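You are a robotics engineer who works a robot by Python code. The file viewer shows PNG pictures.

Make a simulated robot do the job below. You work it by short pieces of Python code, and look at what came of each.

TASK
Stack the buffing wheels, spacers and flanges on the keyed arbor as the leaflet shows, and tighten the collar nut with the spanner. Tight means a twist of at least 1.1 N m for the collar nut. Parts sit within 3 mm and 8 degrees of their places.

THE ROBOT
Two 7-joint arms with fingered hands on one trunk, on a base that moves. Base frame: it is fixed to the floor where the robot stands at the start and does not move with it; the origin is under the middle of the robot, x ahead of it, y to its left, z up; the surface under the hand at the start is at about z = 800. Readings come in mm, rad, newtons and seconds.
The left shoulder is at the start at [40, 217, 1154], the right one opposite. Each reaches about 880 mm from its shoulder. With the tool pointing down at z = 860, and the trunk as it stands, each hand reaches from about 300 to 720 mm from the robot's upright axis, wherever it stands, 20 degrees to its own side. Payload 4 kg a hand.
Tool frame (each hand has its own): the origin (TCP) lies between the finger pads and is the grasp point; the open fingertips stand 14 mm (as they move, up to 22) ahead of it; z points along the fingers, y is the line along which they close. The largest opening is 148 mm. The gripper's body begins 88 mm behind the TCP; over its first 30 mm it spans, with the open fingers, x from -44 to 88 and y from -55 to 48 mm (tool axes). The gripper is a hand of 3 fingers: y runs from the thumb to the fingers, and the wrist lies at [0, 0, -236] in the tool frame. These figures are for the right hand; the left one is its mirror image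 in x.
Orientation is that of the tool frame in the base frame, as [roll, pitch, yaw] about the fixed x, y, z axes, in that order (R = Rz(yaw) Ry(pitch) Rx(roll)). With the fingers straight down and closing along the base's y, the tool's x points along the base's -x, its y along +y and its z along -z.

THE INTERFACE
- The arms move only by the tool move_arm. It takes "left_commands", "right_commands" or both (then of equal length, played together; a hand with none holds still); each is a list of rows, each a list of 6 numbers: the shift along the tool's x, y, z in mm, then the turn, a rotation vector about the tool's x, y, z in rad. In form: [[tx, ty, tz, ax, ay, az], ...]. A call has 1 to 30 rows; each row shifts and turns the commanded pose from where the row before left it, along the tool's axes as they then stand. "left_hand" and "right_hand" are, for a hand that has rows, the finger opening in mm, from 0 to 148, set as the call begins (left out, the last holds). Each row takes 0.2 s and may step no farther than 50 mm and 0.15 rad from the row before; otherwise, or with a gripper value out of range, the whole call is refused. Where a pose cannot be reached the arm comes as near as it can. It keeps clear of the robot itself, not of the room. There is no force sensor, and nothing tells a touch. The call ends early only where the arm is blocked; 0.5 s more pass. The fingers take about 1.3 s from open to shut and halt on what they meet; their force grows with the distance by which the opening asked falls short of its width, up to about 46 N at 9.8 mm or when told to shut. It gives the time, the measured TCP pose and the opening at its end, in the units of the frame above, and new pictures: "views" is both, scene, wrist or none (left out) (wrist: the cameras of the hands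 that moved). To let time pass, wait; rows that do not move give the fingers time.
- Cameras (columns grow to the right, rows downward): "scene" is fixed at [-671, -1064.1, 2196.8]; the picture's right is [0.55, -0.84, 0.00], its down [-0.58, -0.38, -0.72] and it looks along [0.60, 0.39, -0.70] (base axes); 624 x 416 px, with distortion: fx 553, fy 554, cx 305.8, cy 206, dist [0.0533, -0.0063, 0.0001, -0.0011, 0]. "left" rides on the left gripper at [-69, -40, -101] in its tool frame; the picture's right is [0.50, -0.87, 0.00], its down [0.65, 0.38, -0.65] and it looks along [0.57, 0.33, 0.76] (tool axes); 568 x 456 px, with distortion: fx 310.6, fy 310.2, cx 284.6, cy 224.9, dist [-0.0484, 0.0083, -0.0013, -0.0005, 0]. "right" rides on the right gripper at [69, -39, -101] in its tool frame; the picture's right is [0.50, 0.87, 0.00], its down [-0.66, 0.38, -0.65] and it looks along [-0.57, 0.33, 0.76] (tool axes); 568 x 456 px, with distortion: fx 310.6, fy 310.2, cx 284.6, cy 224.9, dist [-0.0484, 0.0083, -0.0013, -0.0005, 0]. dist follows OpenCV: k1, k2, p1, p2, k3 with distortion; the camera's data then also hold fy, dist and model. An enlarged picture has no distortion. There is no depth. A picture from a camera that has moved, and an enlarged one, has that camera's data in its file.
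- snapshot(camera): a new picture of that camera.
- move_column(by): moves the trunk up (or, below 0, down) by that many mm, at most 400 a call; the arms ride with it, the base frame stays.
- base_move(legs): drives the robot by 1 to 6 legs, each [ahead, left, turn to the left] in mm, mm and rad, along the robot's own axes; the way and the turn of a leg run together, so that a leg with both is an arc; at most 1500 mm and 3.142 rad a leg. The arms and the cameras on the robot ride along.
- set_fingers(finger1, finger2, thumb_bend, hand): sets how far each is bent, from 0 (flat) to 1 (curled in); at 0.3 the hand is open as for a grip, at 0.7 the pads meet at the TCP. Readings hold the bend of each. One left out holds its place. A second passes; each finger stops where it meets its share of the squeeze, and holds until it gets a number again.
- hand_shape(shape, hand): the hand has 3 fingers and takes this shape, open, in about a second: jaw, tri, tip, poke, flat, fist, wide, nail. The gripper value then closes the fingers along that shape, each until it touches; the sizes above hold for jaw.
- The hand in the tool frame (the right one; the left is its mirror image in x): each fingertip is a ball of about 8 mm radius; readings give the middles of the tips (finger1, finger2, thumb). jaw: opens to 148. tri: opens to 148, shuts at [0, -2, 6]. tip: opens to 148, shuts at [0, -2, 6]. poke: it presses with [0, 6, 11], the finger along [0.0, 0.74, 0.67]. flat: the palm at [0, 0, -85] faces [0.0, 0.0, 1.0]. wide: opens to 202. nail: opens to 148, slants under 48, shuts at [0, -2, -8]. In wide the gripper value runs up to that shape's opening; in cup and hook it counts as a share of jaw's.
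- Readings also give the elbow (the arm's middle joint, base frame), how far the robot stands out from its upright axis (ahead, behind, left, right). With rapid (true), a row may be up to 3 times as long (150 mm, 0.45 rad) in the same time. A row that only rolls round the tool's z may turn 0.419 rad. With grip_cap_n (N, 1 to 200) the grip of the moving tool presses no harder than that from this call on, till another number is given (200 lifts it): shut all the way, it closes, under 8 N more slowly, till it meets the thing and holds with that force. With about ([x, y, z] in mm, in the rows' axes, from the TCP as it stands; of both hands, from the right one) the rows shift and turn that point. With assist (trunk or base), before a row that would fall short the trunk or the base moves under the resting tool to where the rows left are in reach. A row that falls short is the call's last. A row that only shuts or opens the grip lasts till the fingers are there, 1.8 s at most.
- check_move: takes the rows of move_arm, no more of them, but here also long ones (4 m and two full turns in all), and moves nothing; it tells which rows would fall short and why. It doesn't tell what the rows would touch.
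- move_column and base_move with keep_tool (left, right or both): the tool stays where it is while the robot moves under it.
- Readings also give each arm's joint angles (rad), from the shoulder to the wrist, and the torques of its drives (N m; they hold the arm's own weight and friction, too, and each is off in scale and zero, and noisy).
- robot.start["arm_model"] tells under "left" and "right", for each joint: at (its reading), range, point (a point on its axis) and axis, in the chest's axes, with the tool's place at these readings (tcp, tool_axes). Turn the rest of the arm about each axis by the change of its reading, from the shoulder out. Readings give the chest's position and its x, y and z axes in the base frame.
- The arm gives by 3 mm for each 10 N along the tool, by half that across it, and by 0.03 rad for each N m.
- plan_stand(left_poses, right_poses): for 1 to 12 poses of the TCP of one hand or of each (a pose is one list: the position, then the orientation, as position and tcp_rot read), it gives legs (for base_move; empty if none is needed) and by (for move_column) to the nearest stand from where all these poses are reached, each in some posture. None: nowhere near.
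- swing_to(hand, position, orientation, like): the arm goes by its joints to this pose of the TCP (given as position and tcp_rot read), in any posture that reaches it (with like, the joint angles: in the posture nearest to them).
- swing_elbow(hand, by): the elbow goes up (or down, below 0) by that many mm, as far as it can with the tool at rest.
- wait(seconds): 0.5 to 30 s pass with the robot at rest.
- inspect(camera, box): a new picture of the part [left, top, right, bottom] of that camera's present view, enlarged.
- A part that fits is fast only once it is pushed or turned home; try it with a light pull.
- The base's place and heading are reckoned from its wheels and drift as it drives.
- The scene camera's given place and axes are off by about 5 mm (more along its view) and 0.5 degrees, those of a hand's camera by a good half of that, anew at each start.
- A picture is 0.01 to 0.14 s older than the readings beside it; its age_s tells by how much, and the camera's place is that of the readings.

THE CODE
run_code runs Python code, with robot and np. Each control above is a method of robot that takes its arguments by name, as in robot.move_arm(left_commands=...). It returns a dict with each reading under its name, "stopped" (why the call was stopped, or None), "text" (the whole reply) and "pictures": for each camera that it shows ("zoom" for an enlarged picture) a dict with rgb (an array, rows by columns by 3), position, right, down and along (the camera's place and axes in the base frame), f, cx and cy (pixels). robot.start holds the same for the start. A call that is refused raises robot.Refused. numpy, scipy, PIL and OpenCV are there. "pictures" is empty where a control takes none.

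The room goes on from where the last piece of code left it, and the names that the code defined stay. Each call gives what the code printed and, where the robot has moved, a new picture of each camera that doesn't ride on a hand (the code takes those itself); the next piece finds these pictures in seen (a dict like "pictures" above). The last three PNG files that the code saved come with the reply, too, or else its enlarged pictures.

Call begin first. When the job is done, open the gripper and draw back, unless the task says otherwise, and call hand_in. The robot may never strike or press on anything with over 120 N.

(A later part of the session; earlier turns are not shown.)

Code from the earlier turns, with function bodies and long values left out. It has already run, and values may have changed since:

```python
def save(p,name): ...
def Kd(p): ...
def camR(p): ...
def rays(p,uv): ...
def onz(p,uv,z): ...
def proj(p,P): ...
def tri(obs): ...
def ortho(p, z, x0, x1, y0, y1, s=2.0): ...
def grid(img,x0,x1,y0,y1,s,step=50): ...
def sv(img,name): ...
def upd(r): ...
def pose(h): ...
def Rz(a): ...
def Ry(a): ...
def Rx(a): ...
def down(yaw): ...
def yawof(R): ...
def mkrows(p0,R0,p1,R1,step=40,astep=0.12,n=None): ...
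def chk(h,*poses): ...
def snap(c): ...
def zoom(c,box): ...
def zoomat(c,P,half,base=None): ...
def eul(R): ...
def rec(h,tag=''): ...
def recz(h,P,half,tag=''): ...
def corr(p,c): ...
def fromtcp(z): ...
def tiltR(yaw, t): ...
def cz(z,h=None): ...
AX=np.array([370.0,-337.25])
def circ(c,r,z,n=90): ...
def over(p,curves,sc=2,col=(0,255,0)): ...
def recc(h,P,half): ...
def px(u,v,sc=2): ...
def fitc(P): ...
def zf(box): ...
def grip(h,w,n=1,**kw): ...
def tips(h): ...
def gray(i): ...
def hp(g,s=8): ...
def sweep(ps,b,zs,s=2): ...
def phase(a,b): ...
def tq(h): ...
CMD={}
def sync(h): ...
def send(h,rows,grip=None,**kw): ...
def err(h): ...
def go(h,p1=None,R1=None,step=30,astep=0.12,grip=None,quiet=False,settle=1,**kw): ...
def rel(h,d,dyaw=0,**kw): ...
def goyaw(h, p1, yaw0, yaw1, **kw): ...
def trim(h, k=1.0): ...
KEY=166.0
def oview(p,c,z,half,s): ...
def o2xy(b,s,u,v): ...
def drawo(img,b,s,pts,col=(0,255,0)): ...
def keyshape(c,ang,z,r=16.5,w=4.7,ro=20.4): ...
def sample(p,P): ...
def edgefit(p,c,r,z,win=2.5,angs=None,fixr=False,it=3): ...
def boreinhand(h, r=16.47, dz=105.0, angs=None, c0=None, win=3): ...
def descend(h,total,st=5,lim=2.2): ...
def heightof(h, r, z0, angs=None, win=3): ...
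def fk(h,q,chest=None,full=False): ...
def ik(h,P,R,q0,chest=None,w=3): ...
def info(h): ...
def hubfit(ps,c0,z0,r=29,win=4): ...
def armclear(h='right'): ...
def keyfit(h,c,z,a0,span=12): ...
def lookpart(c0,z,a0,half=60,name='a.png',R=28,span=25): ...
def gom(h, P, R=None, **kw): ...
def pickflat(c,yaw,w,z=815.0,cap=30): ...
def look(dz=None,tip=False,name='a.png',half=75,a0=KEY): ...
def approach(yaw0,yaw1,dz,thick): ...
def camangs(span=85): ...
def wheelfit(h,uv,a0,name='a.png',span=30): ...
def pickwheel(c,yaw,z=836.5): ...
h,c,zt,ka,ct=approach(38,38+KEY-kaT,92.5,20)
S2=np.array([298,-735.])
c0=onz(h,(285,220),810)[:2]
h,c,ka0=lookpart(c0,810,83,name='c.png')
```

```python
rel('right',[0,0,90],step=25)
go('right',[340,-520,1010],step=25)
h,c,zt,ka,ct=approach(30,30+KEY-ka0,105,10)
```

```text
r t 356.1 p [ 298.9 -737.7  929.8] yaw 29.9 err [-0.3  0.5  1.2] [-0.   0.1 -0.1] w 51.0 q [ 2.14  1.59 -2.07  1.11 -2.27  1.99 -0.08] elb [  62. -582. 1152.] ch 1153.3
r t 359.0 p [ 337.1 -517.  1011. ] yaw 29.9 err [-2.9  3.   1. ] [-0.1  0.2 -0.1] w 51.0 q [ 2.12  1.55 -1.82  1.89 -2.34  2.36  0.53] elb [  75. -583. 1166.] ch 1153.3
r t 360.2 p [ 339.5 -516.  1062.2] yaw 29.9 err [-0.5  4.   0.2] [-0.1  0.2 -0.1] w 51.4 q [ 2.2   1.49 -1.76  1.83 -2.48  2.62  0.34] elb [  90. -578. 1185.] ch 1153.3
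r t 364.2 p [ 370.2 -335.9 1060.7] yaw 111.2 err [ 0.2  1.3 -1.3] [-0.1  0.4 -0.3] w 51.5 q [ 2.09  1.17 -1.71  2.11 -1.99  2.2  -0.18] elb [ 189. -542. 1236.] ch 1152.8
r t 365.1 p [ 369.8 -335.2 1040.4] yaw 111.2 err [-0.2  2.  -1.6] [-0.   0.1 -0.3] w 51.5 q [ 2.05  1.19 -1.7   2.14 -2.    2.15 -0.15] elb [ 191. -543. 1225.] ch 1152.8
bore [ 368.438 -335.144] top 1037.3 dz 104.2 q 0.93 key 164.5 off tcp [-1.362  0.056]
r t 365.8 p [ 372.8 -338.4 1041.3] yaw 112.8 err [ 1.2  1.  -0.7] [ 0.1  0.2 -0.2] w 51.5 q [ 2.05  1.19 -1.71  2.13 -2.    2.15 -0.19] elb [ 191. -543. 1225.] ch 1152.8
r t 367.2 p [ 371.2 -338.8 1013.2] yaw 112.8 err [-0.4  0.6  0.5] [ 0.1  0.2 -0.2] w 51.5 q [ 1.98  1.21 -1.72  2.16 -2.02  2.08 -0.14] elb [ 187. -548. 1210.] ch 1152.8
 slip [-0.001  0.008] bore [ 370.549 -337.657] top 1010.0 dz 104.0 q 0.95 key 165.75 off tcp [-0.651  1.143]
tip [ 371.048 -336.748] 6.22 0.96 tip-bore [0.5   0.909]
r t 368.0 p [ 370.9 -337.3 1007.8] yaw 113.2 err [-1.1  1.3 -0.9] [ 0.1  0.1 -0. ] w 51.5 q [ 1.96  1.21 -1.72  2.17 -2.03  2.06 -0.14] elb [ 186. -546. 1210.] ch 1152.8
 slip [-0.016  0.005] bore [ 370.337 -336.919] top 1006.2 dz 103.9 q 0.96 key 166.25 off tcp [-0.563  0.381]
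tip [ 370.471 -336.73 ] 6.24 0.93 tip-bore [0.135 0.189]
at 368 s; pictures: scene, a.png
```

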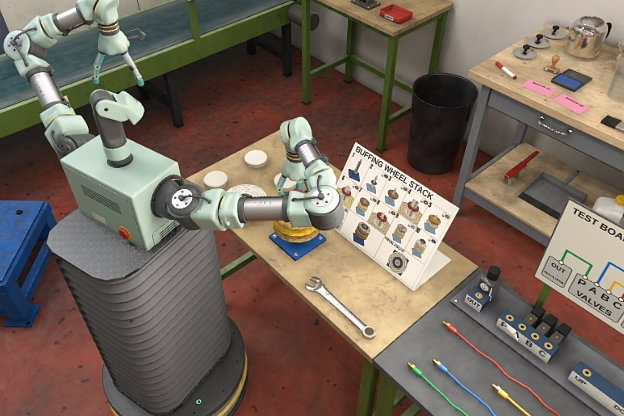

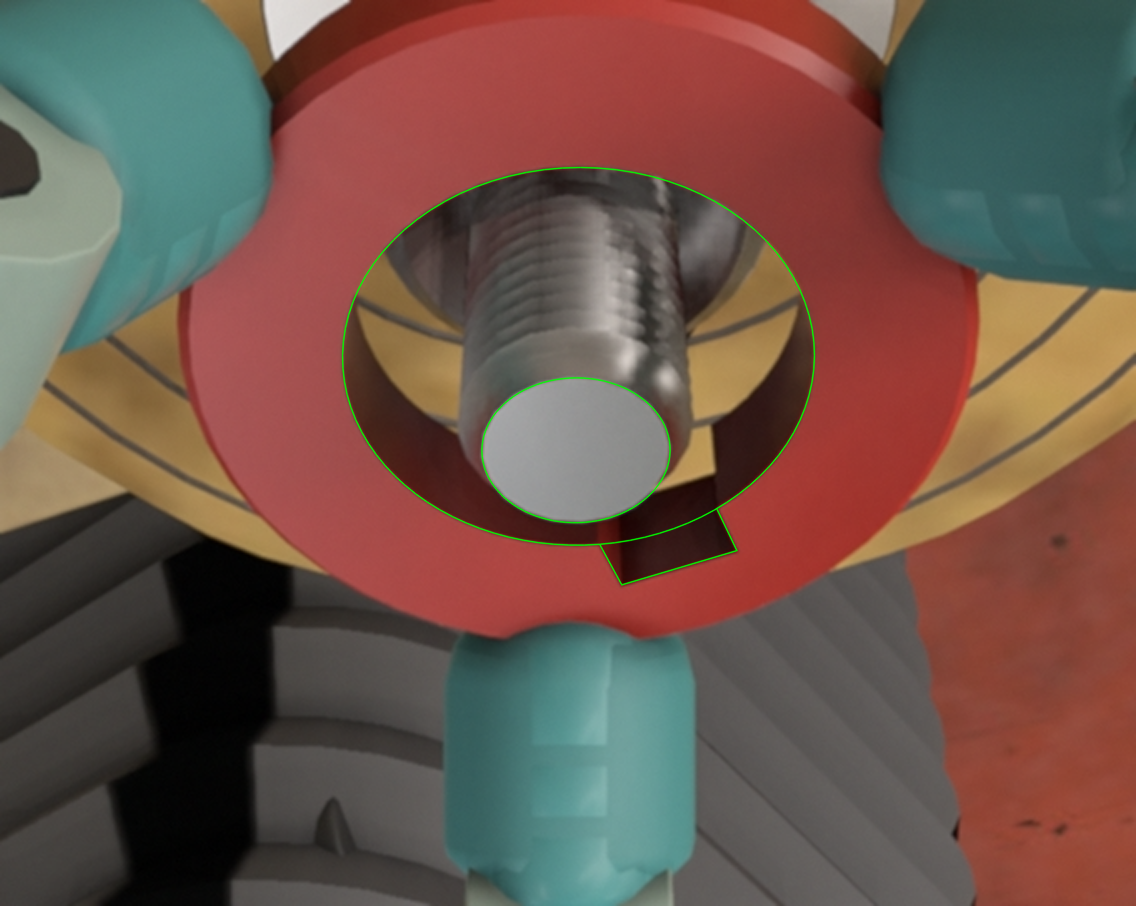

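```python
assert descend('right',32,4,lim=3)
assert descend('right',CMD['right'][0][2]-966,5,lim=3)
grip('right',76,3); tips('right')
upd(robot.wait(seconds=0.5))
h=recc('right',[*AX,960],90)
sv(over(h,[circ(AX,27.2,960),circ(AX,16.47,960)]),'b.png')
rel('right',[0,0,95],step=25)
WW=np.array([395,-95.])
go('right',[*WW,1060],down(150))
upd(robot.swing_elbow(hand='right',by=70));info('right')
go('right',[*WW,960],down(150)); print(armclear())
h=recc('right',[*WW,845],75);save(h,'a.png')
```

```text
1004.7 [0.4 0.5 0.3] [ 0.1  0.1 -0. ] [10.7 -4.   5.8 -1.1  0.  -0.1  0.1] [4.8 5.5 5.1] 51.5
1000.7 [0.4 2.  0.1] [ 0.1  0.1 -0. ] [10.8 -4.7  5.6 -1.  -0.  -0.2  0. ] [4.8 5.5 5.1] 51.5
996.7 [ 0.1  1.5 -1. ] [ 0.1  0.1 -0. ] [10.7 -4.   5.6 -1.   0.  -0.1  0.1] [4.8 5.4 5.1] 51.5
992.7 [-2.6  1.2 -0.3] [0.1 0.1 0.1] [10.4 -3.7  5.6 -0.8  0.  -0.1  0. ] [4.8 5.4 5.1] 51.5
988.7 [-0.7  1.6 -0.9] [0.1 0.1 0.1] [10.5 -4.3  5.7 -0.8  0.1 -0.1  0.1] [4.8 5.4 5.1] 51.5
984.7 [-0.9  2.   2.9] [ 0.1  0.1 -0. ] [10.3 -3.5  5.5 -0.6  0.1 -0.2  0. ] [4.8 5.4 5.1] 51.5
980.7 [-0.1  1.8  0.4] [ 0.1  0.1 -0. ] [10.8 -3.3  5.5 -0.9 -0.1 -0.2  0.1] [4.8 4.8 5.1] 51.5
976.7 [ 0.8  1.3 -0.3] [0.1 0.1 0.1] [10.6 -3.2  5.6 -0.6 -0.1 -0.2  0. ] [4.8 5.7 5.1] 51.5
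973.2 [-0.8  2.   0.8] [0.1 0.1 0.1] [10.7 -2.9  5.5 -0.6 -0.  -0.2  0. ] [4.8 5.7 5.1] 51.5
969.6 [0.6 0.7 0.2] [0.1 0.1 0.1] [10.6 -3.   5.7 -0.9 -0.1 -0.2  0. ] [4.8 5.7 5.1] 51.5
966.0 [-0.3  1.2 -0.3] [ 0.1  0.1 -0. ] [10.7 -2.8  5.9 -0.6 -0.1 -0.2  0.1] [4.8 5.7 5.1] 51.5
w 75.7 bend [0.5, 0.5, 0.49] r [46.379 45.07  44.701] z [5.9 6.  4.9]
r t 379.9 p [ 371.9 -336.4 1061.8] yaw 113.3 err [-0.1  2.2  0.8] [0.1 0.1 0.1] w 75.7 q [ 2.11  1.17 -1.72  2.1  -1.99  2.19 -0.22] elb [ 189. -542. 1235.] ch 1152.7
r t 382.5 p [ 394.8  -93.5 1059.9] yaw 150.1 err [-0.2  1.5 -0.1] [-0.1  0.3  0.1] w 75.8 q [ 1.94  0.51 -1.54  2.03 -1.84  1.98 -0.17] elb [ 348. -369. 1275.] ch 1151.8
r t 383.7 p [ 395.1  -92.8 1060.6] yaw 150.0 err [0.1 2.2 0.6] [-0.1  0.2 -0. ] w 75.8 q [ 2.2   0.48 -1.88  2.03 -1.54  1.61 -0.13] elb [ 320. -362. 1347.] ch 1153.4
r t 385.8 p [396.  -93.5 960.7] yaw 150.0 err [1.  1.5 0.7] [-0.1  0.3 -0. ] w 75.8 q [ 2.    0.46 -1.96  2.11 -1.73  1.45  0.06] elb [ 354. -358. 1289.] ch 1153.4
253
at 386 s; pictures: scene, b.png, a.png
```

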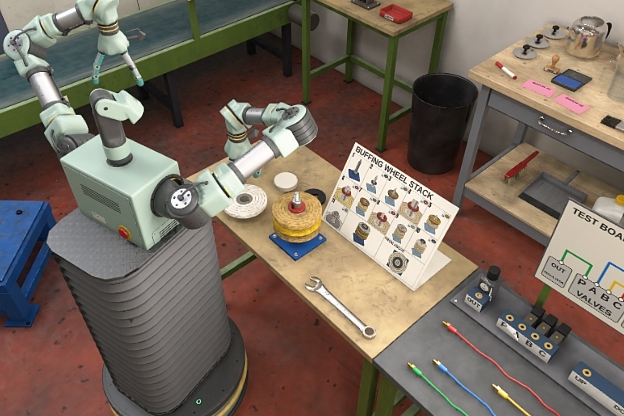

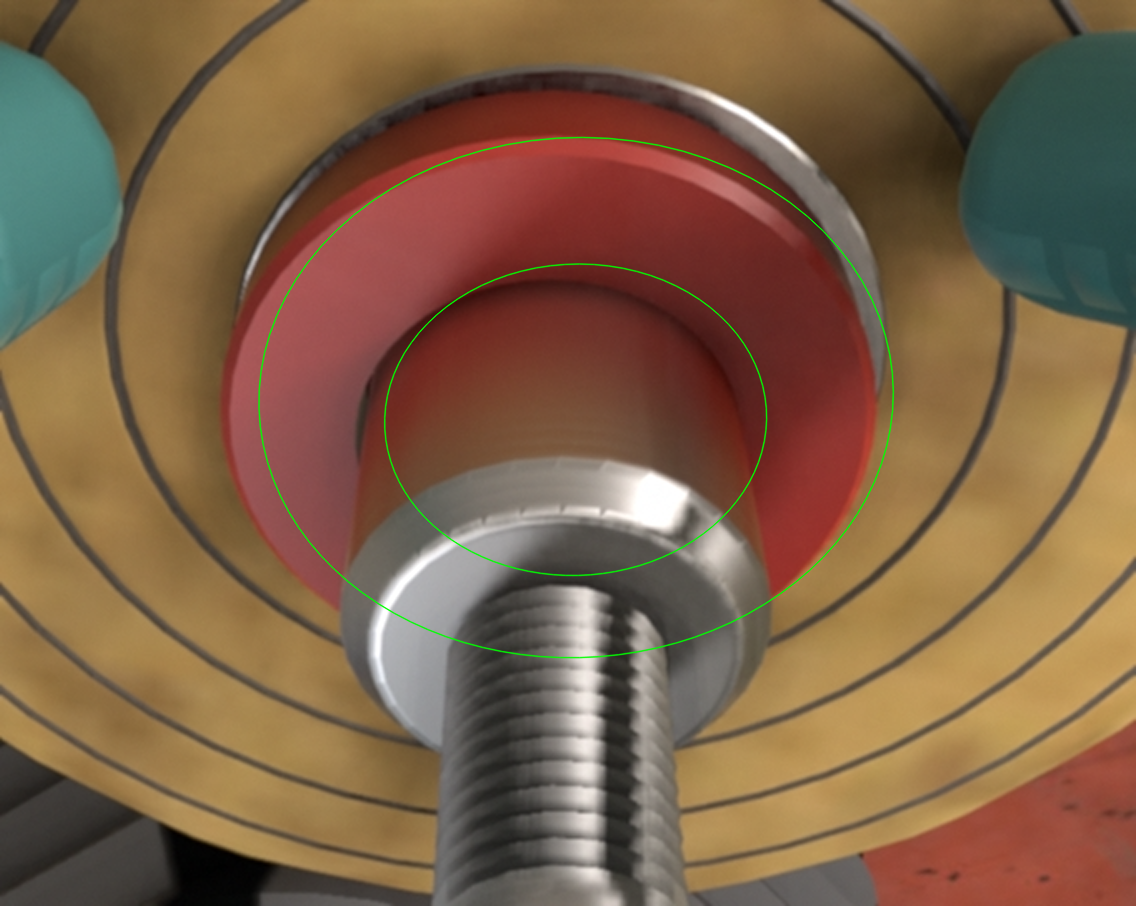

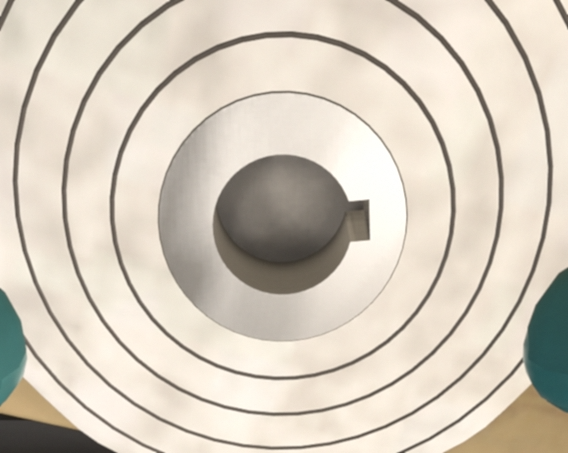

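```python
WW,kaW=wheelfit(h,(283,224),-87,name='c.png')
assert -95<kaW<-78
pickwheel(WW,150)
```

```text
[393.055 -94.285] 16.47939062985255 0.990909090909091 -84.25
r t 387.6 p [392.4 -92.3 926.7] yaw 150.0 err [-0.7  2.   1.7] [-0.1  0.2 -0. ] w 191.5 q [ 1.96  0.45 -2.01  2.13 -1.79  1.38  0.13] elb [ 362. -349. 1268.] ch 1152.5
232
r t 388.7 p [393.7 -91.8 875.2] yaw 150.0 err [0.6 2.5 0.2] [-0.1  0.3 -0. ] w 191.5 q [ 1.85  0.43 -2.07  2.12 -1.91  1.32  0.2 ] elb [ 374. -345. 1232.] ch 1152.5
197
w 191.5 bend [0.11, 0.1, 0.06] r [104.003 105.965 104.   ] z [-7.7 -9.  -9.5]
[392.648 -94.573] 29.37555269957866 0.6416666666666667
r t 390.1 p [392.7 -93.9 836.9] yaw 150.0 err [0.3 2.3 0.4] [-0.1  0.3 -0. ] w 191.5 q [ 1.77  0.42 -2.11  2.1  -2.    1.28  0.25] elb [ 382. -342. 1205.] ch 1152.5
169
w 147.4 bend [0.27, 0.28, 0.32] r [86.279 84.99  83.801] z [3.2 2.7 4.4]
r t 393.6 p [393.1 -93.6 838. ] yaw 150.1 err [0.7 2.6 1.5] [-0.   0.2  0.1] w 147.4 q [ 1.77  0.42 -2.11  2.1  -2.    1.28  0.25] elb [ 378. -342. 1207.] ch 1152.5
r t 394.9 p [392.6 -94.  860. ] yaw 150.0 err [ 0.2  2.2 -0.5] [-0.1  0.3 -0. ] w 147.4 q [ 1.82  0.43 -2.08  2.12 -1.95  1.31  0.22] elb [ 378. -344. 1222.] ch 1152.5
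w 147.4 bend [0.27, 0.28, 0.32] r [86.279 84.99  82.901] z [3.2 2.7 3.3]
at 395 s; pictures: scene, c.png, a.png, b.png
```

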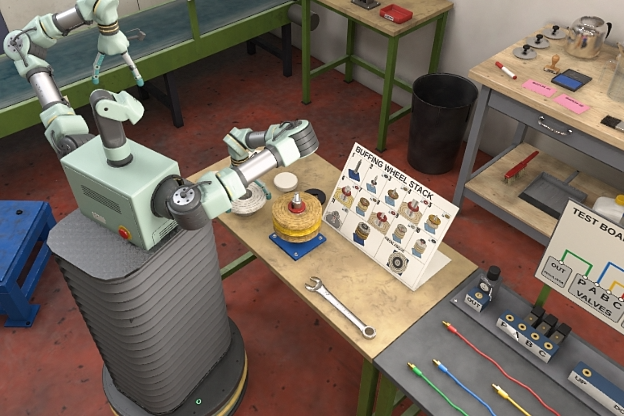

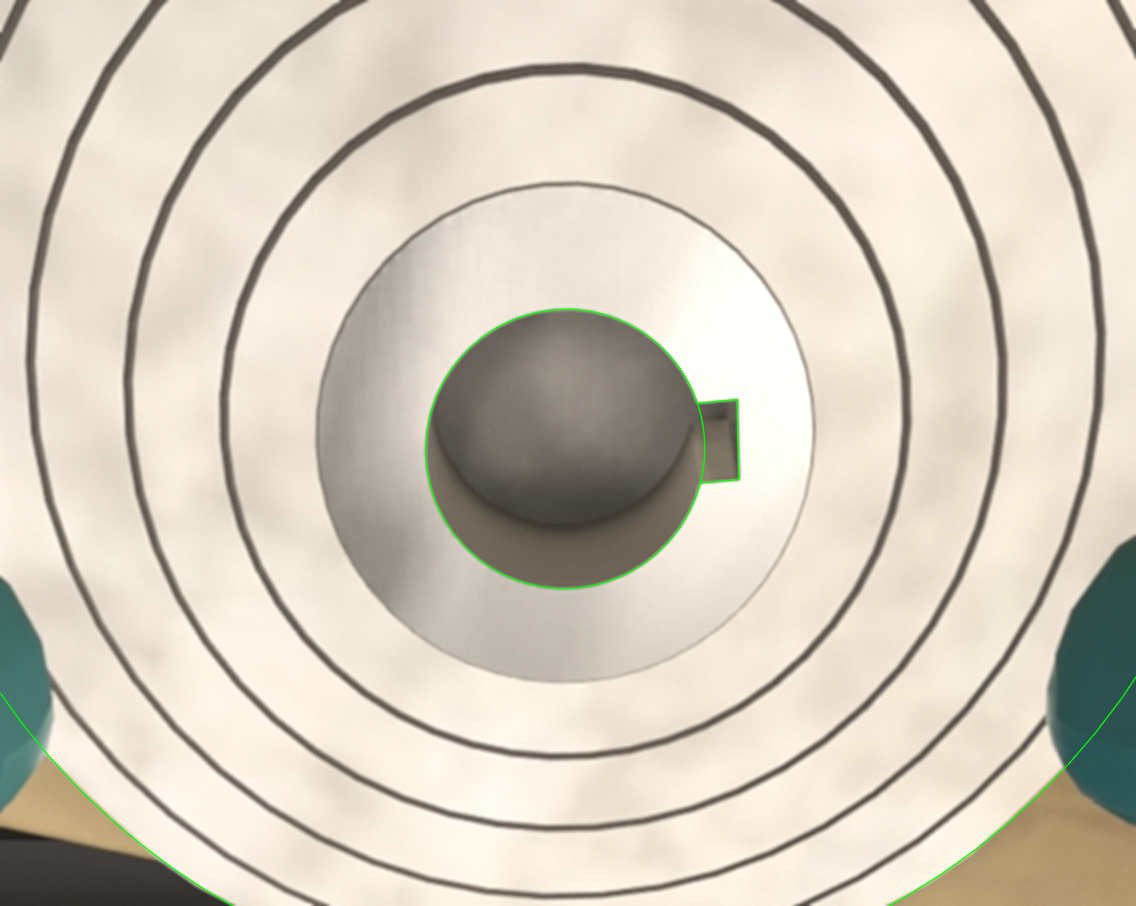

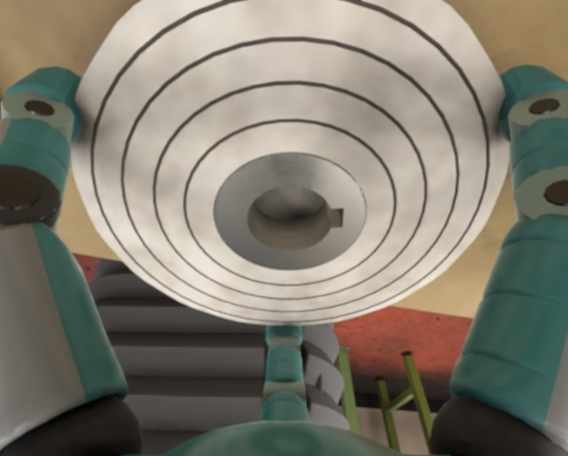

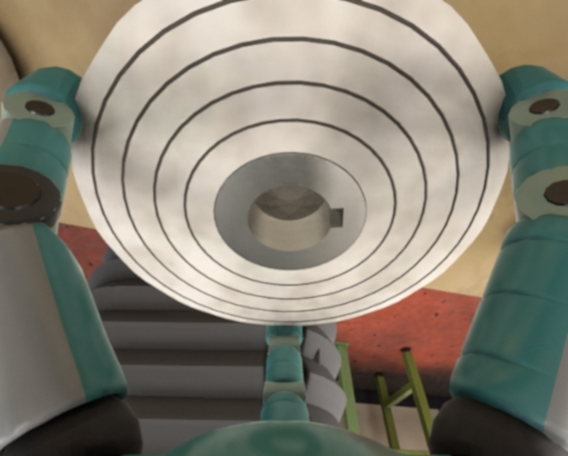

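```python
h,c,zt,ka,ct=approach(150,150+KEY-kaW-360,93,20)
```

```text
r t 397.3 p [ 393.1  -95.1 1062.9] yaw 150.0 err [0.7 1.1 0.9] [-0.2  0.4 -0. ] w 147.3 q [ 2.2   0.49 -1.87  2.03 -1.54  1.62 -0.13] elb [ 317. -360. 1346.] ch 1152.8
r t 402.2 p [ 370.8 -335.4 1063. ] yaw 40.2 err [0.8 1.9 1. ] [ 0.2  0.3 -0.1] w 146.8 q [ 2.46  1.11 -2.17  2.11 -1.77  1.92  1.13] elb [ 171. -532. 1287.] ch 1153.3
r t 403.5 p [ 371.2 -334.4 1043.4] yaw 40.2 err [1.2 2.9 1.4] [ 0.1  0.3 -0.1] w 146.8 q [ 2.41  1.13 -2.17  2.14 -1.79  1.87  1.17] elb [ 172. -534. 1274.] ch 1153.3
bore [ 368.664 -334.126] top 1051.9 dz 91.6 q 0.99 key 165.0 off tcp [-2.536  0.274]
r t 404.5 p [ 369.5 -336.7 1041.5] yaw 41.4 err [-1.8  3.7 -0.5] [0.2 0.4 0.2] w 146.7 q [ 2.41  1.13 -2.18  2.13 -1.8   1.88  1.14] elb [ 173. -536. 1278.] ch 1153.3
r t 406.4 p [ 371.5 -337.5 1008. ] yaw 41.4 err [ 0.2  2.9 -0.1] [0.2 0.4 0.2] w 146.7 q [ 2.33  1.15 -2.19  2.17 -1.84  1.8   1.2 ] elb [ 176. -538. 1260.] ch 1153.3
 slip [0.026 0.069] bore [ 370.115 -337.423] top 1016.1 dz 91.7 q 1.0 key 166.25 off tcp [-1.385  0.077]
tip [ 371.474 -338.538] 6.17 1.0 tip-bore [ 1.359 -1.115]
r t 407.4 p [ 372.6 -339.1 1003.6] yaw 40.9 err [ 0.2  2.2 -0.5] [ 0.1  0.3 -0.2] w 146.7 q [ 2.32  1.15 -2.19  2.16 -1.85  1.79  1.21] elb [ 175. -540. 1258.] ch 1153.3
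 slip [0.003 0.088] bore [ 371.875 -338.29 ] top 1013.4 dz 91.7 q 0.99 key 165.5 off tcp [-0.725  0.81 ]
tip [ 371.855 -337.204] 6.26 0.94 tip-bore [-0.02   1.086]
at 407 s; pictures: scene, a.png
```

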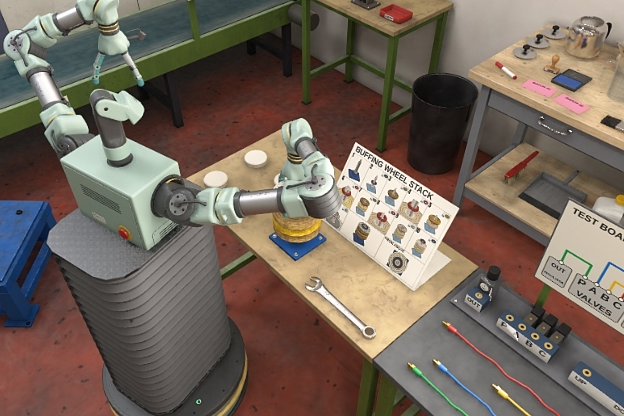

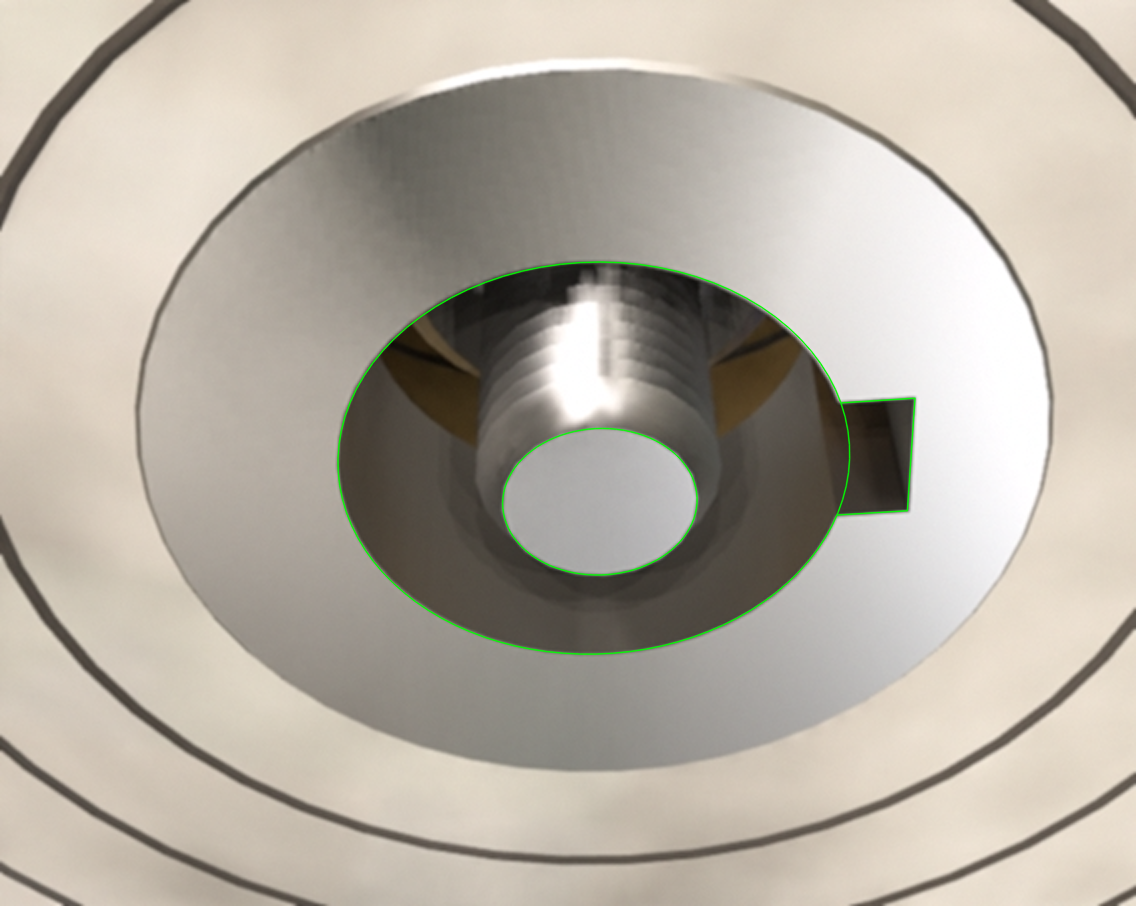

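```python
rel('right',[*(ct-c)*.6,0],dyaw=.4)
assert descend('right',CMD['right'][0][2]-971.5,4,lim=3)
grip('right',178,3); tips('right')
upd(robot.wait(seconds=0.5))
h=recc('right',[*AX,985],95)
print(heightof(h,29.3,980,angs=camangs(120)))
sv(over(h,[circ(AX,29.3,980),circ(AX,16.47,980),circ(AX,13.5,987),circ(AX,6.25,1015)]),'a.png')
```

```text
r t 408.5 p [ 372.5 -339.2 1003.7] yaw 41.2 err [ 0.1  1.4 -0.4] [-0.3  0.2 -0.2] w 146.7 q [ 2.32  1.15 -2.19  2.17 -1.85  1.79  1.21] elb [ 178. -540. 1257.] ch 1153.3
1000.5 [ 0.2  1.7 -0.6] [-0.3  0.2 -0.2] [11.2 -7.4  5.9 -2.   0.  -0.   0. ] [1.9 2.8 3.4] 146.7
996.8 [0.1 1.3 0.9] [-0.3  0.2 -0.2] [11.1 -7.4  6.  -1.4 -0.  -0.1  0. ] [1.9 2.3 5.1] 146.6
993.2 [-1.   1.2 -0. ] [-0.3  0.2 -0.2] [11.2 -7.2  5.9 -1.4  0.2 -0.   0. ] [1.9 2.3 3.5] 146.6
989.6 [-0.1  2.4 -0. ] [-0.3  0.2 -0.2] [11.3 -6.9  5.9 -1.1  0.2  0.1  0. ] [1.9 2.3 4.9] 146.6
986.0 [-0.3  0.8 -1.1] [-0.2  0.3 -0.1] [11.1 -7.7  6.4 -1.7  0.2 -0.2  0. ] [1.9 2.3 4.9] 146.5
982.4 [ 0.4  1.7 -0.7] [-0.2  0.3 -0.1] [11.2 -6.9  5.9 -1.2  0.1 -0.1  0. ] [1.9 2.3 4.9] 146.5
978.7 [ 0.4  1.6 -1.3] [-0.3  0.2 -0.2] [11.1 -7.8  6.3 -1.4  0.2 -0.1  0.1] [1.9 2.3 4.9] 146.5
975.1 [0.5 1.2 1.2] [-0.3  0.2 -0.2] [11.2 -6.7  6.2 -1.1  0.2 -0.   0. ] [1.9 2.3 4.9] 146.5
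971.5 [-0.2  1.1  0.1] [-0.3  0.2 -0.2] [11.  -6.6  5.8 -1.   0.2  0.   0. ] [1.9 2.3 4.9] 146.3
w 177.8 bend [0.17, 0.17, 0.11] r [97.634 96.736 97.1  ] z [-3.8 -4.3 -3.4]
(np.float64(980.6), np.float64(29.25), 0.88)
at 420 s; pictures: scene, a.png
```

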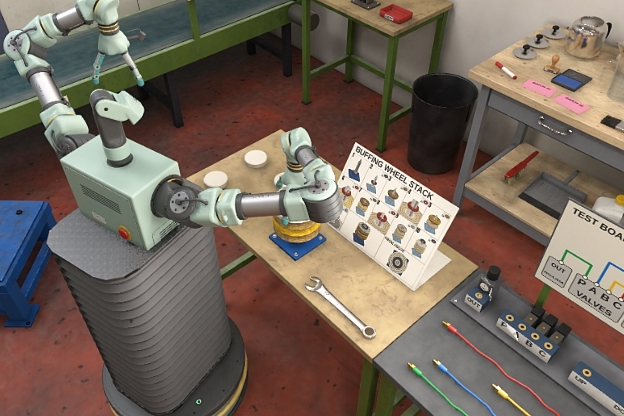

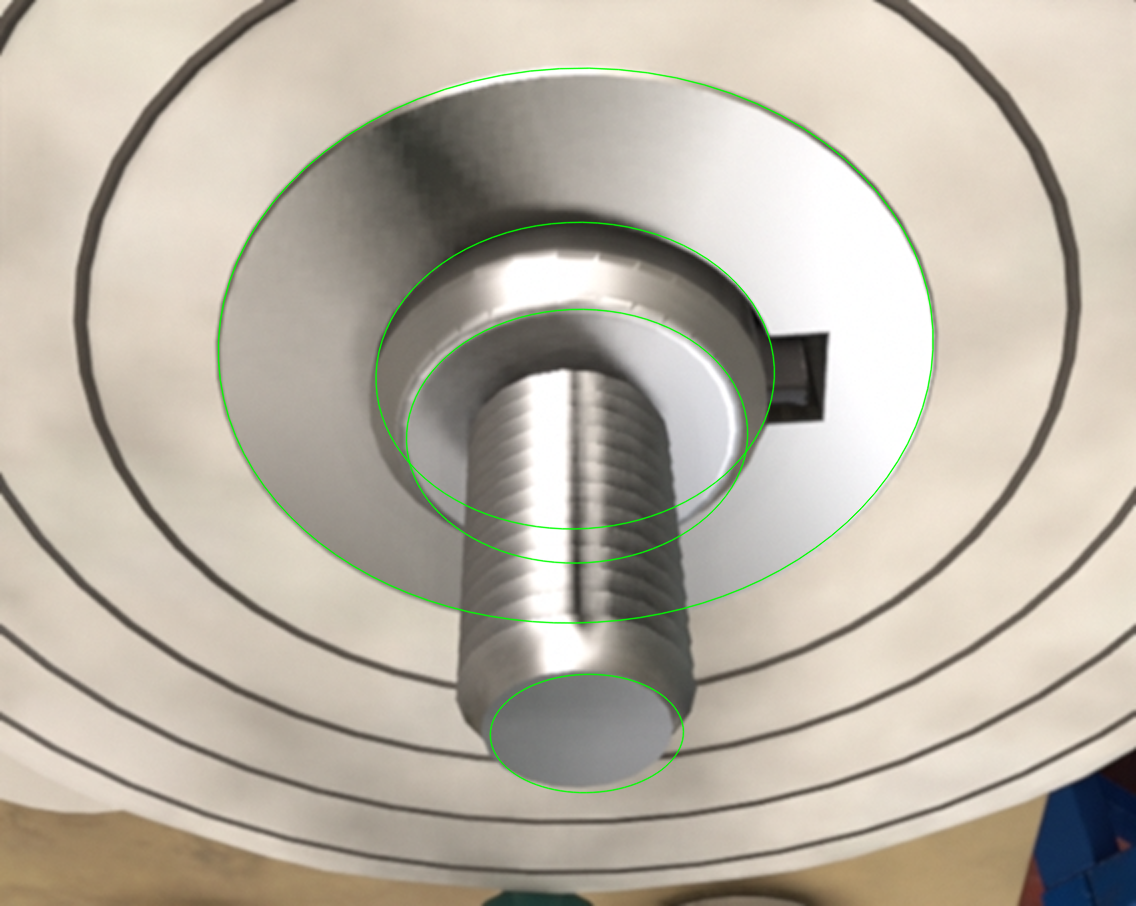

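```python
rel('right',[0,0,95],step=25)
upd(robot.hand_shape(shape='jaw',hand='right'))
go('right',[500,-250,1080],down(100),grip=112)
upd(robot.swing_elbow(hand='right',by=30));info('right')
go('right',[560,-250,1075],down(-40))
n1=cz(rec('right'))
n1z=recc('right',[650,-335,810],35)
b=(460,760,-460,-160)
sv(grid(ortho(n1,805,*b,3),*b,3,50),'a.png');save(n1,'b.png');save(n1z,'c.png')
```

```text
r t 421.4 p [ 371.1 -339.6 1065.8] yaw 41.3 err [-1.3  1.  -0.7] [-0.3  0.2 -0.2] w 177.6 q [ 2.4   1.13 -2.08  2.09 -1.83  2.    1.08] elb [ 170. -536. 1276.] ch 1152.8
r t 425.0 p [ 499.9 -248.4 1079.3] yaw 99.8 err [-0.1  1.6 -0.7] [-0.1  0.3 -0.2] w 108.2 q [ 2.2   0.7  -2.04  1.64 -1.68  1.84  0.06] elb [ 286. -432. 1318.] ch 1154.6
r t 425.9 p [ 500.1 -248.  1079.4] yaw 99.8 err [ 0.1  2.  -0.6] [-0.1  0.3 -0.2] w 108.2 q [ 2.34  0.64 -2.26  1.64 -1.48  1.66  0.06] elb [ 275. -418. 1353.] ch 1152.8
r t 431.2 p [ 561.5 -247.6 1075.1] yaw -40.0 err [1.5 2.4 0.1] [ 0.   0.6 -0. ] w 108.2 q [ 2.19  0.55 -2.18  1.35 -1.55  1.77  2.33] elb [ 312. -385. 1328.] ch 1153.8
at 431 s; pictures: scene, a.png, b.png, c.png
```

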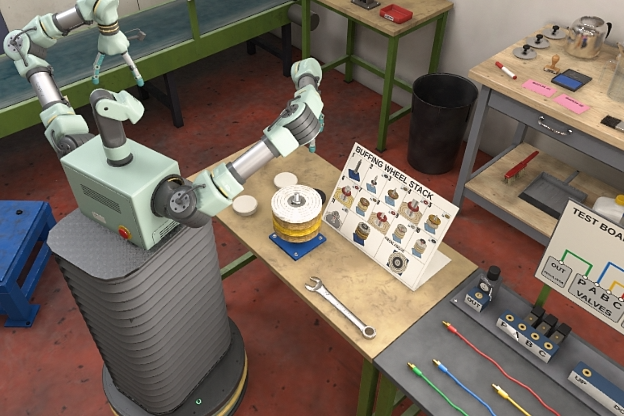

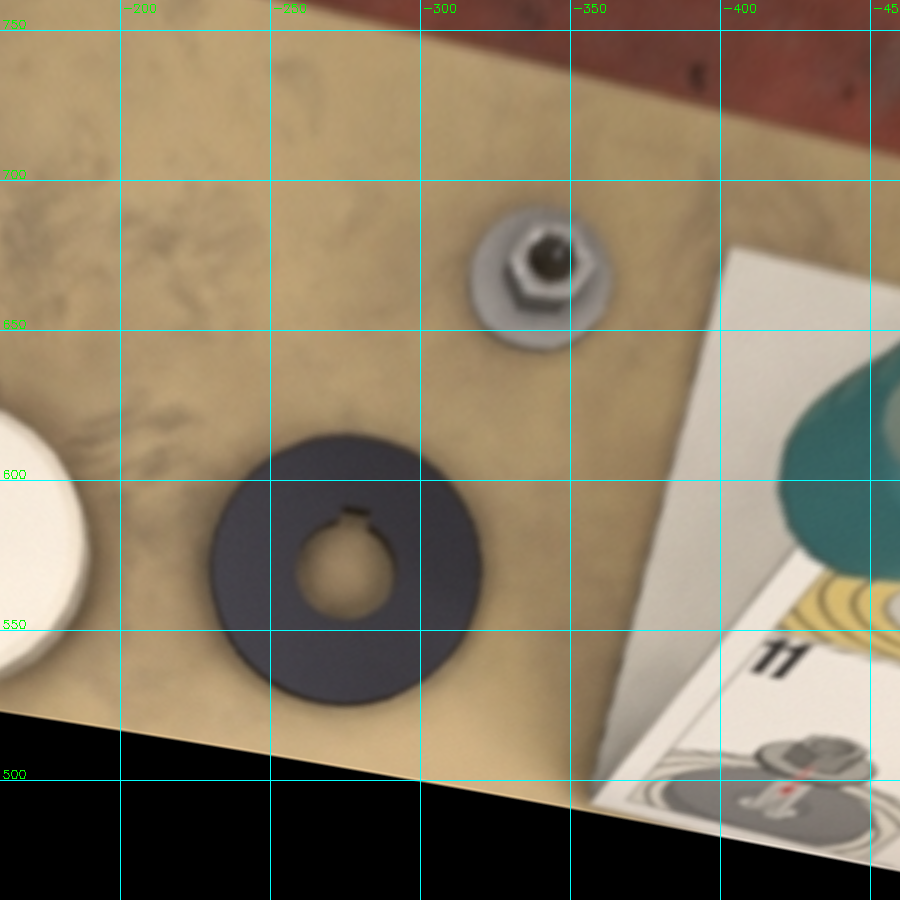

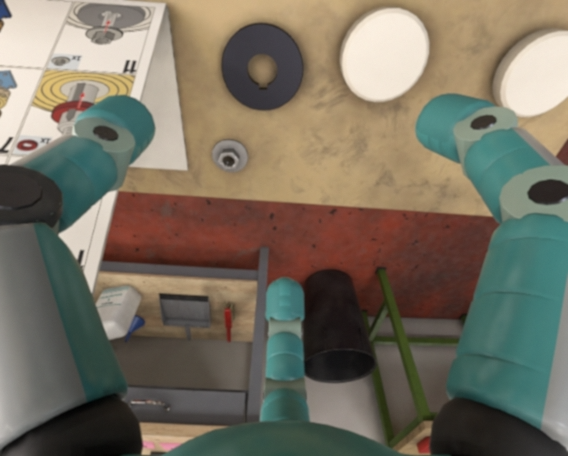

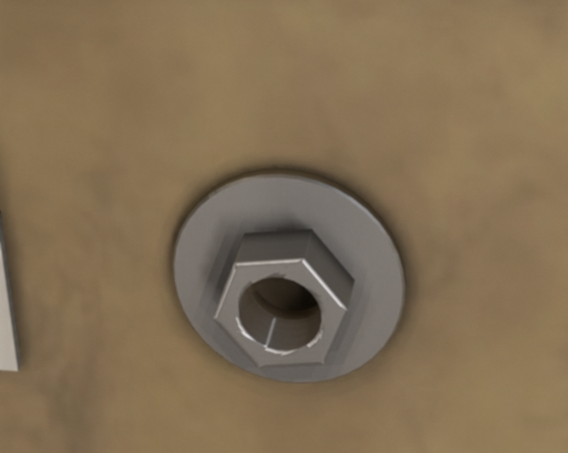

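```python
F2=np.array([568.5,-275.])
go('right',[*F2,1000],down(-40))
go('right',[*F2,925],down(-40));print(armclear())
h,c,ka0=lookpart(F2,810,-10,name='c.png',R=45,half=75)
assert armclear()>170
pickflat(c,-40,70)
```

```text
r t 432.3 p [ 568.7 -273.7 1000.3] yaw -40.0 err [0.2 1.3 0.3] [ 0.   0.6 -0. ] w 108.2 q [ 2.06  0.61 -2.19  1.39 -1.6   1.62  2.38] elb [ 324. -405. 1286.] ch 1153.8
r t 433.4 p [ 567.8 -273.3  924.3] yaw -40.0 err [-0.7  1.7 -0.7] [ 0.2  0.4 -0. ] w 108.2 q [ 1.92  0.63 -2.17  1.43 -1.64  1.48  2.49] elb [ 338. -414. 1242.] ch 1153.8
205
centre [ 570.461 -274.764] r 16.58 q 0.89 key -9.25 tcp [ 567.8 -273.3  924.3]
r t 434.7 p [ 571.1 -274.6  860.8] yaw -40.0 err [0.6 0.2 0.8] [ 0.1  0.5 -0. ] w 108.2 q [ 1.79  0.62 -2.16  1.4  -1.68  1.37  2.54] elb [ 348. -408. 1204.] ch 1153.8
arm 163
r t 436.1 p [ 569.9 -273.4  826.6] yaw -40.0 err [-0.1  1.5  0.6] [ 0.2  0.5 -0. ] w 108.2 q [ 1.72  0.61 -2.18  1.37 -1.68  1.29  2.57] elb [ 353. -404. 1188.] ch 1156.0
r t 437.2 p [ 570.8 -274.8  814.8] yaw -40.1 err [0.5 0.9 0.2] [ 0.1  0.4 -0.1] w 108.0 q [ 1.7   0.61 -2.17  1.36 -1.68  1.27  2.57] elb [ 357. -405. 1180.] ch 1156.0
arm 135
w 82.9 bend [0.49, 0.48, 0.46] r [47.321 48.746 51.302] z [4.8 4.9 6.8]
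r t 440.5 p [ 571.  -274.2  837.9] yaw -40.1 err [ 0.7  1.5 -0.7] [ 0.1  0.4 -0.1] w 82.9 q [ 1.74  0.62 -2.17  1.38 -1.68  1.31  2.57] elb [ 353. -408. 1195.] ch 1156.0
w 82.9 bend [0.49, 0.48, 0.46] r [47.321 48.746 51.302] z [4.8 4.9 6.8]
at 440 s; pictures: scene, c.png, a.png, b.png
```

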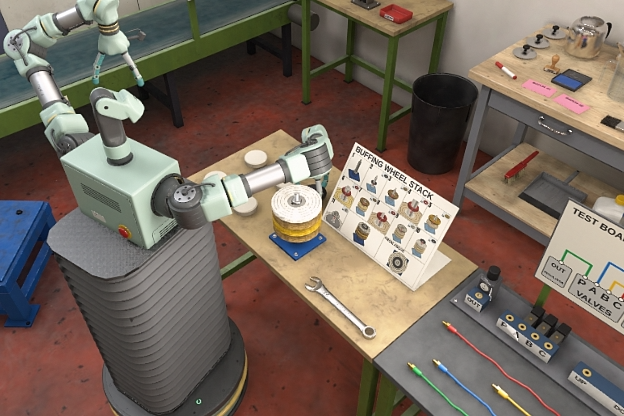

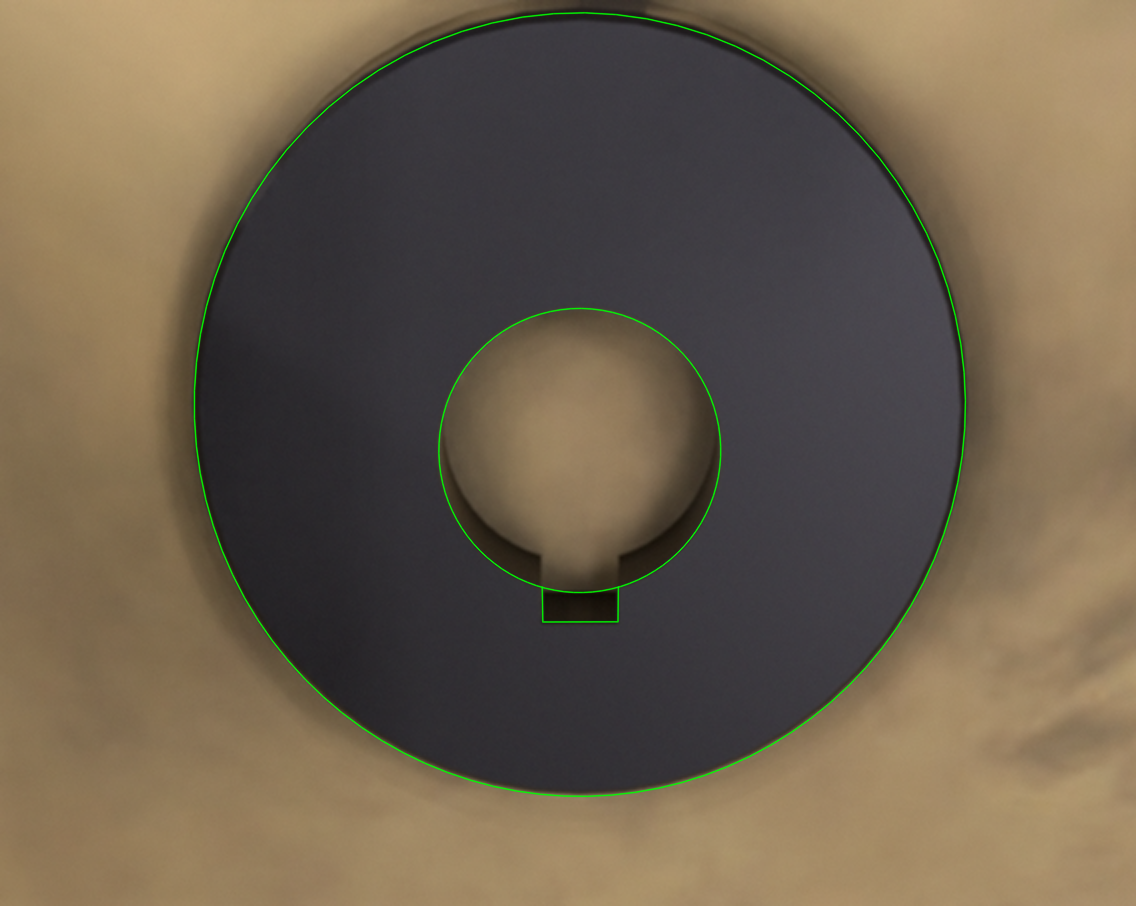

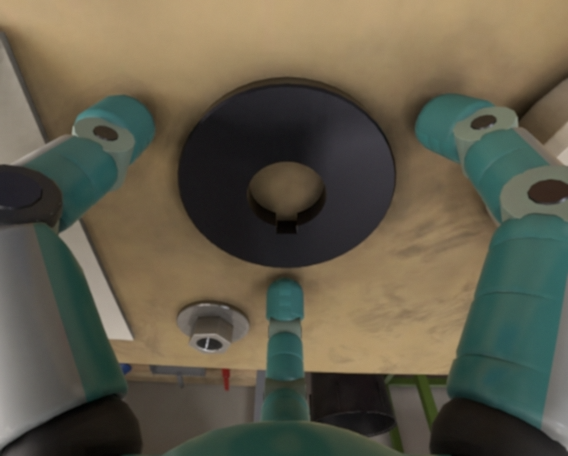

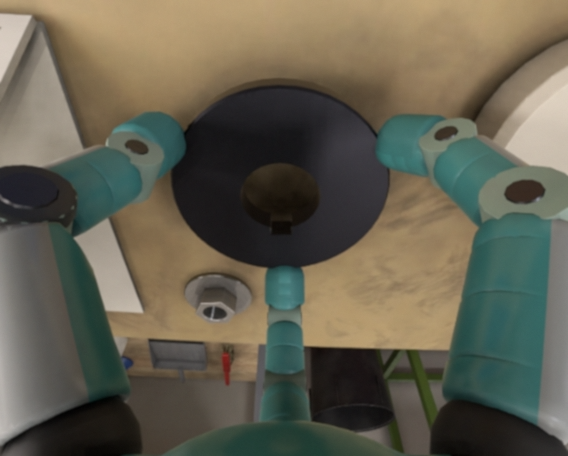

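```python
n2z=recc('right',[667,-340,810],40);save(n2z,'b.png')
rel('right',[0,0,100],step=25)
go('right',[520,-250,1020],step=25)
h,c,zt,ka,ct=approach(-40,-40+KEY-ka0,105,10)
```

```text
r t 442.0 p [ 572.1 -274.9  940.3] yaw -40.1 err [1.8 0.8 1.7] [ 0.1  0.4 -0.1] w 82.9 q [ 1.93  0.63 -2.17  1.41 -1.64  1.5   2.46] elb [ 334. -413. 1248.] ch 1156.5
r t 443.6 p [ 520.1 -248.5 1019.7] yaw -40.1 err [ 0.1  1.5 -0.3] [ 0.1  0.4 -0.1] w 82.8 q [ 2.15  0.66 -2.17  1.62 -1.6   1.62  2.56] elb [ 305. -422. 1306.] ch 1152.6
r t 444.7 p [ 520.4 -248.6 1062.4] yaw -40.1 err [0.4 1.4 0.4] [ 0.1  0.4 -0.1] w 82.8 q [ 2.22  0.64 -2.17  1.57 -1.58  1.71  2.48] elb [ 294. -418. 1327.] ch 1152.6
r t 448.5 p [ 444.5 -290.6 1062.5] yaw 47.2 err [-0.5  3.   0.5] [-0.   0.4 -0.4] w 82.7 q [ 2.33  0.87 -2.17  1.88 -1.67  1.77  1.04] elb [ 238. -478. 1315.] ch 1152.3
r t 451.5 p [ 369.8 -336.6 1062.1] yaw 135.0 err [-0.2  0.7  0.1] [-0.1  0.1 -0.2] w 82.7 q [ 2.46  1.11 -2.17  2.11 -1.78  1.93 -0.52] elb [ 169. -532. 1284.] ch 1151.8
r t 452.4 p [ 369.7 -334.9 1042.4] yaw 134.9 err [-0.3  2.4  0.4] [-0.   0.2 -0.3] w 82.7 q [ 2.41  1.12 -2.17  2.14 -1.79  1.88 -0.48] elb [ 173. -535. 1278.] ch 1151.8
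bore [ 372.923 -333.121] top 1040.1 dz 104.1 q 0.97 key 165.5 off tcp [3.223 1.779]
r t 453.0 p [ 366.5 -339.6 1043. ] yaw 135.3 err [-0.6  1.8  1. ] [-0.1  0.3 -0.4] w 82.7 q [ 2.43  1.14 -2.18  2.14 -1.8   1.89 -0.5 ] elb [ 169. -538. 1273.] ch 1151.8
r t 454.4 p [ 367.2 -340.2 1011.6] yaw 135.3 err [0.1 1.2 1.7] [-0.   0.4 -0.4] w 82.4 q [ 2.35  1.16 -2.18  2.18 -1.84  1.82 -0.45] elb [ 177. -540. 1259.] ch 1151.8
 slip [0.112 0.031] bore [ 369.393 -337.273] top 1008.8 dz 104.0 q 0.89 key 166.0 off tcp [2.193 2.927]
tip [ 370.18  -337.353] 6.24 0.91 tip-bore [ 0.787 -0.08 ]
r t 455.3 p [ 366.3 -339.7 1007.3] yaw 135.3 err [-1.4  1.7  1.4] [-0.1  0.3 -0.4] w 82.4 q [ 2.34  1.16 -2.19  2.18 -1.84  1.81 -0.44] elb [ 173. -541. 1256.] ch 1151.8
 slip [0.122 0.019] bore [ 369.351 -337.345] top 1003.6 dz 104.1 q 0.81 key 166.0 off tcp [3.051 2.355]
tip [ 370.344 -336.921] 6.2 0.88 tip-bore [0.994 0.424]
at 455 s; pictures: scene, b.png, a.png
```

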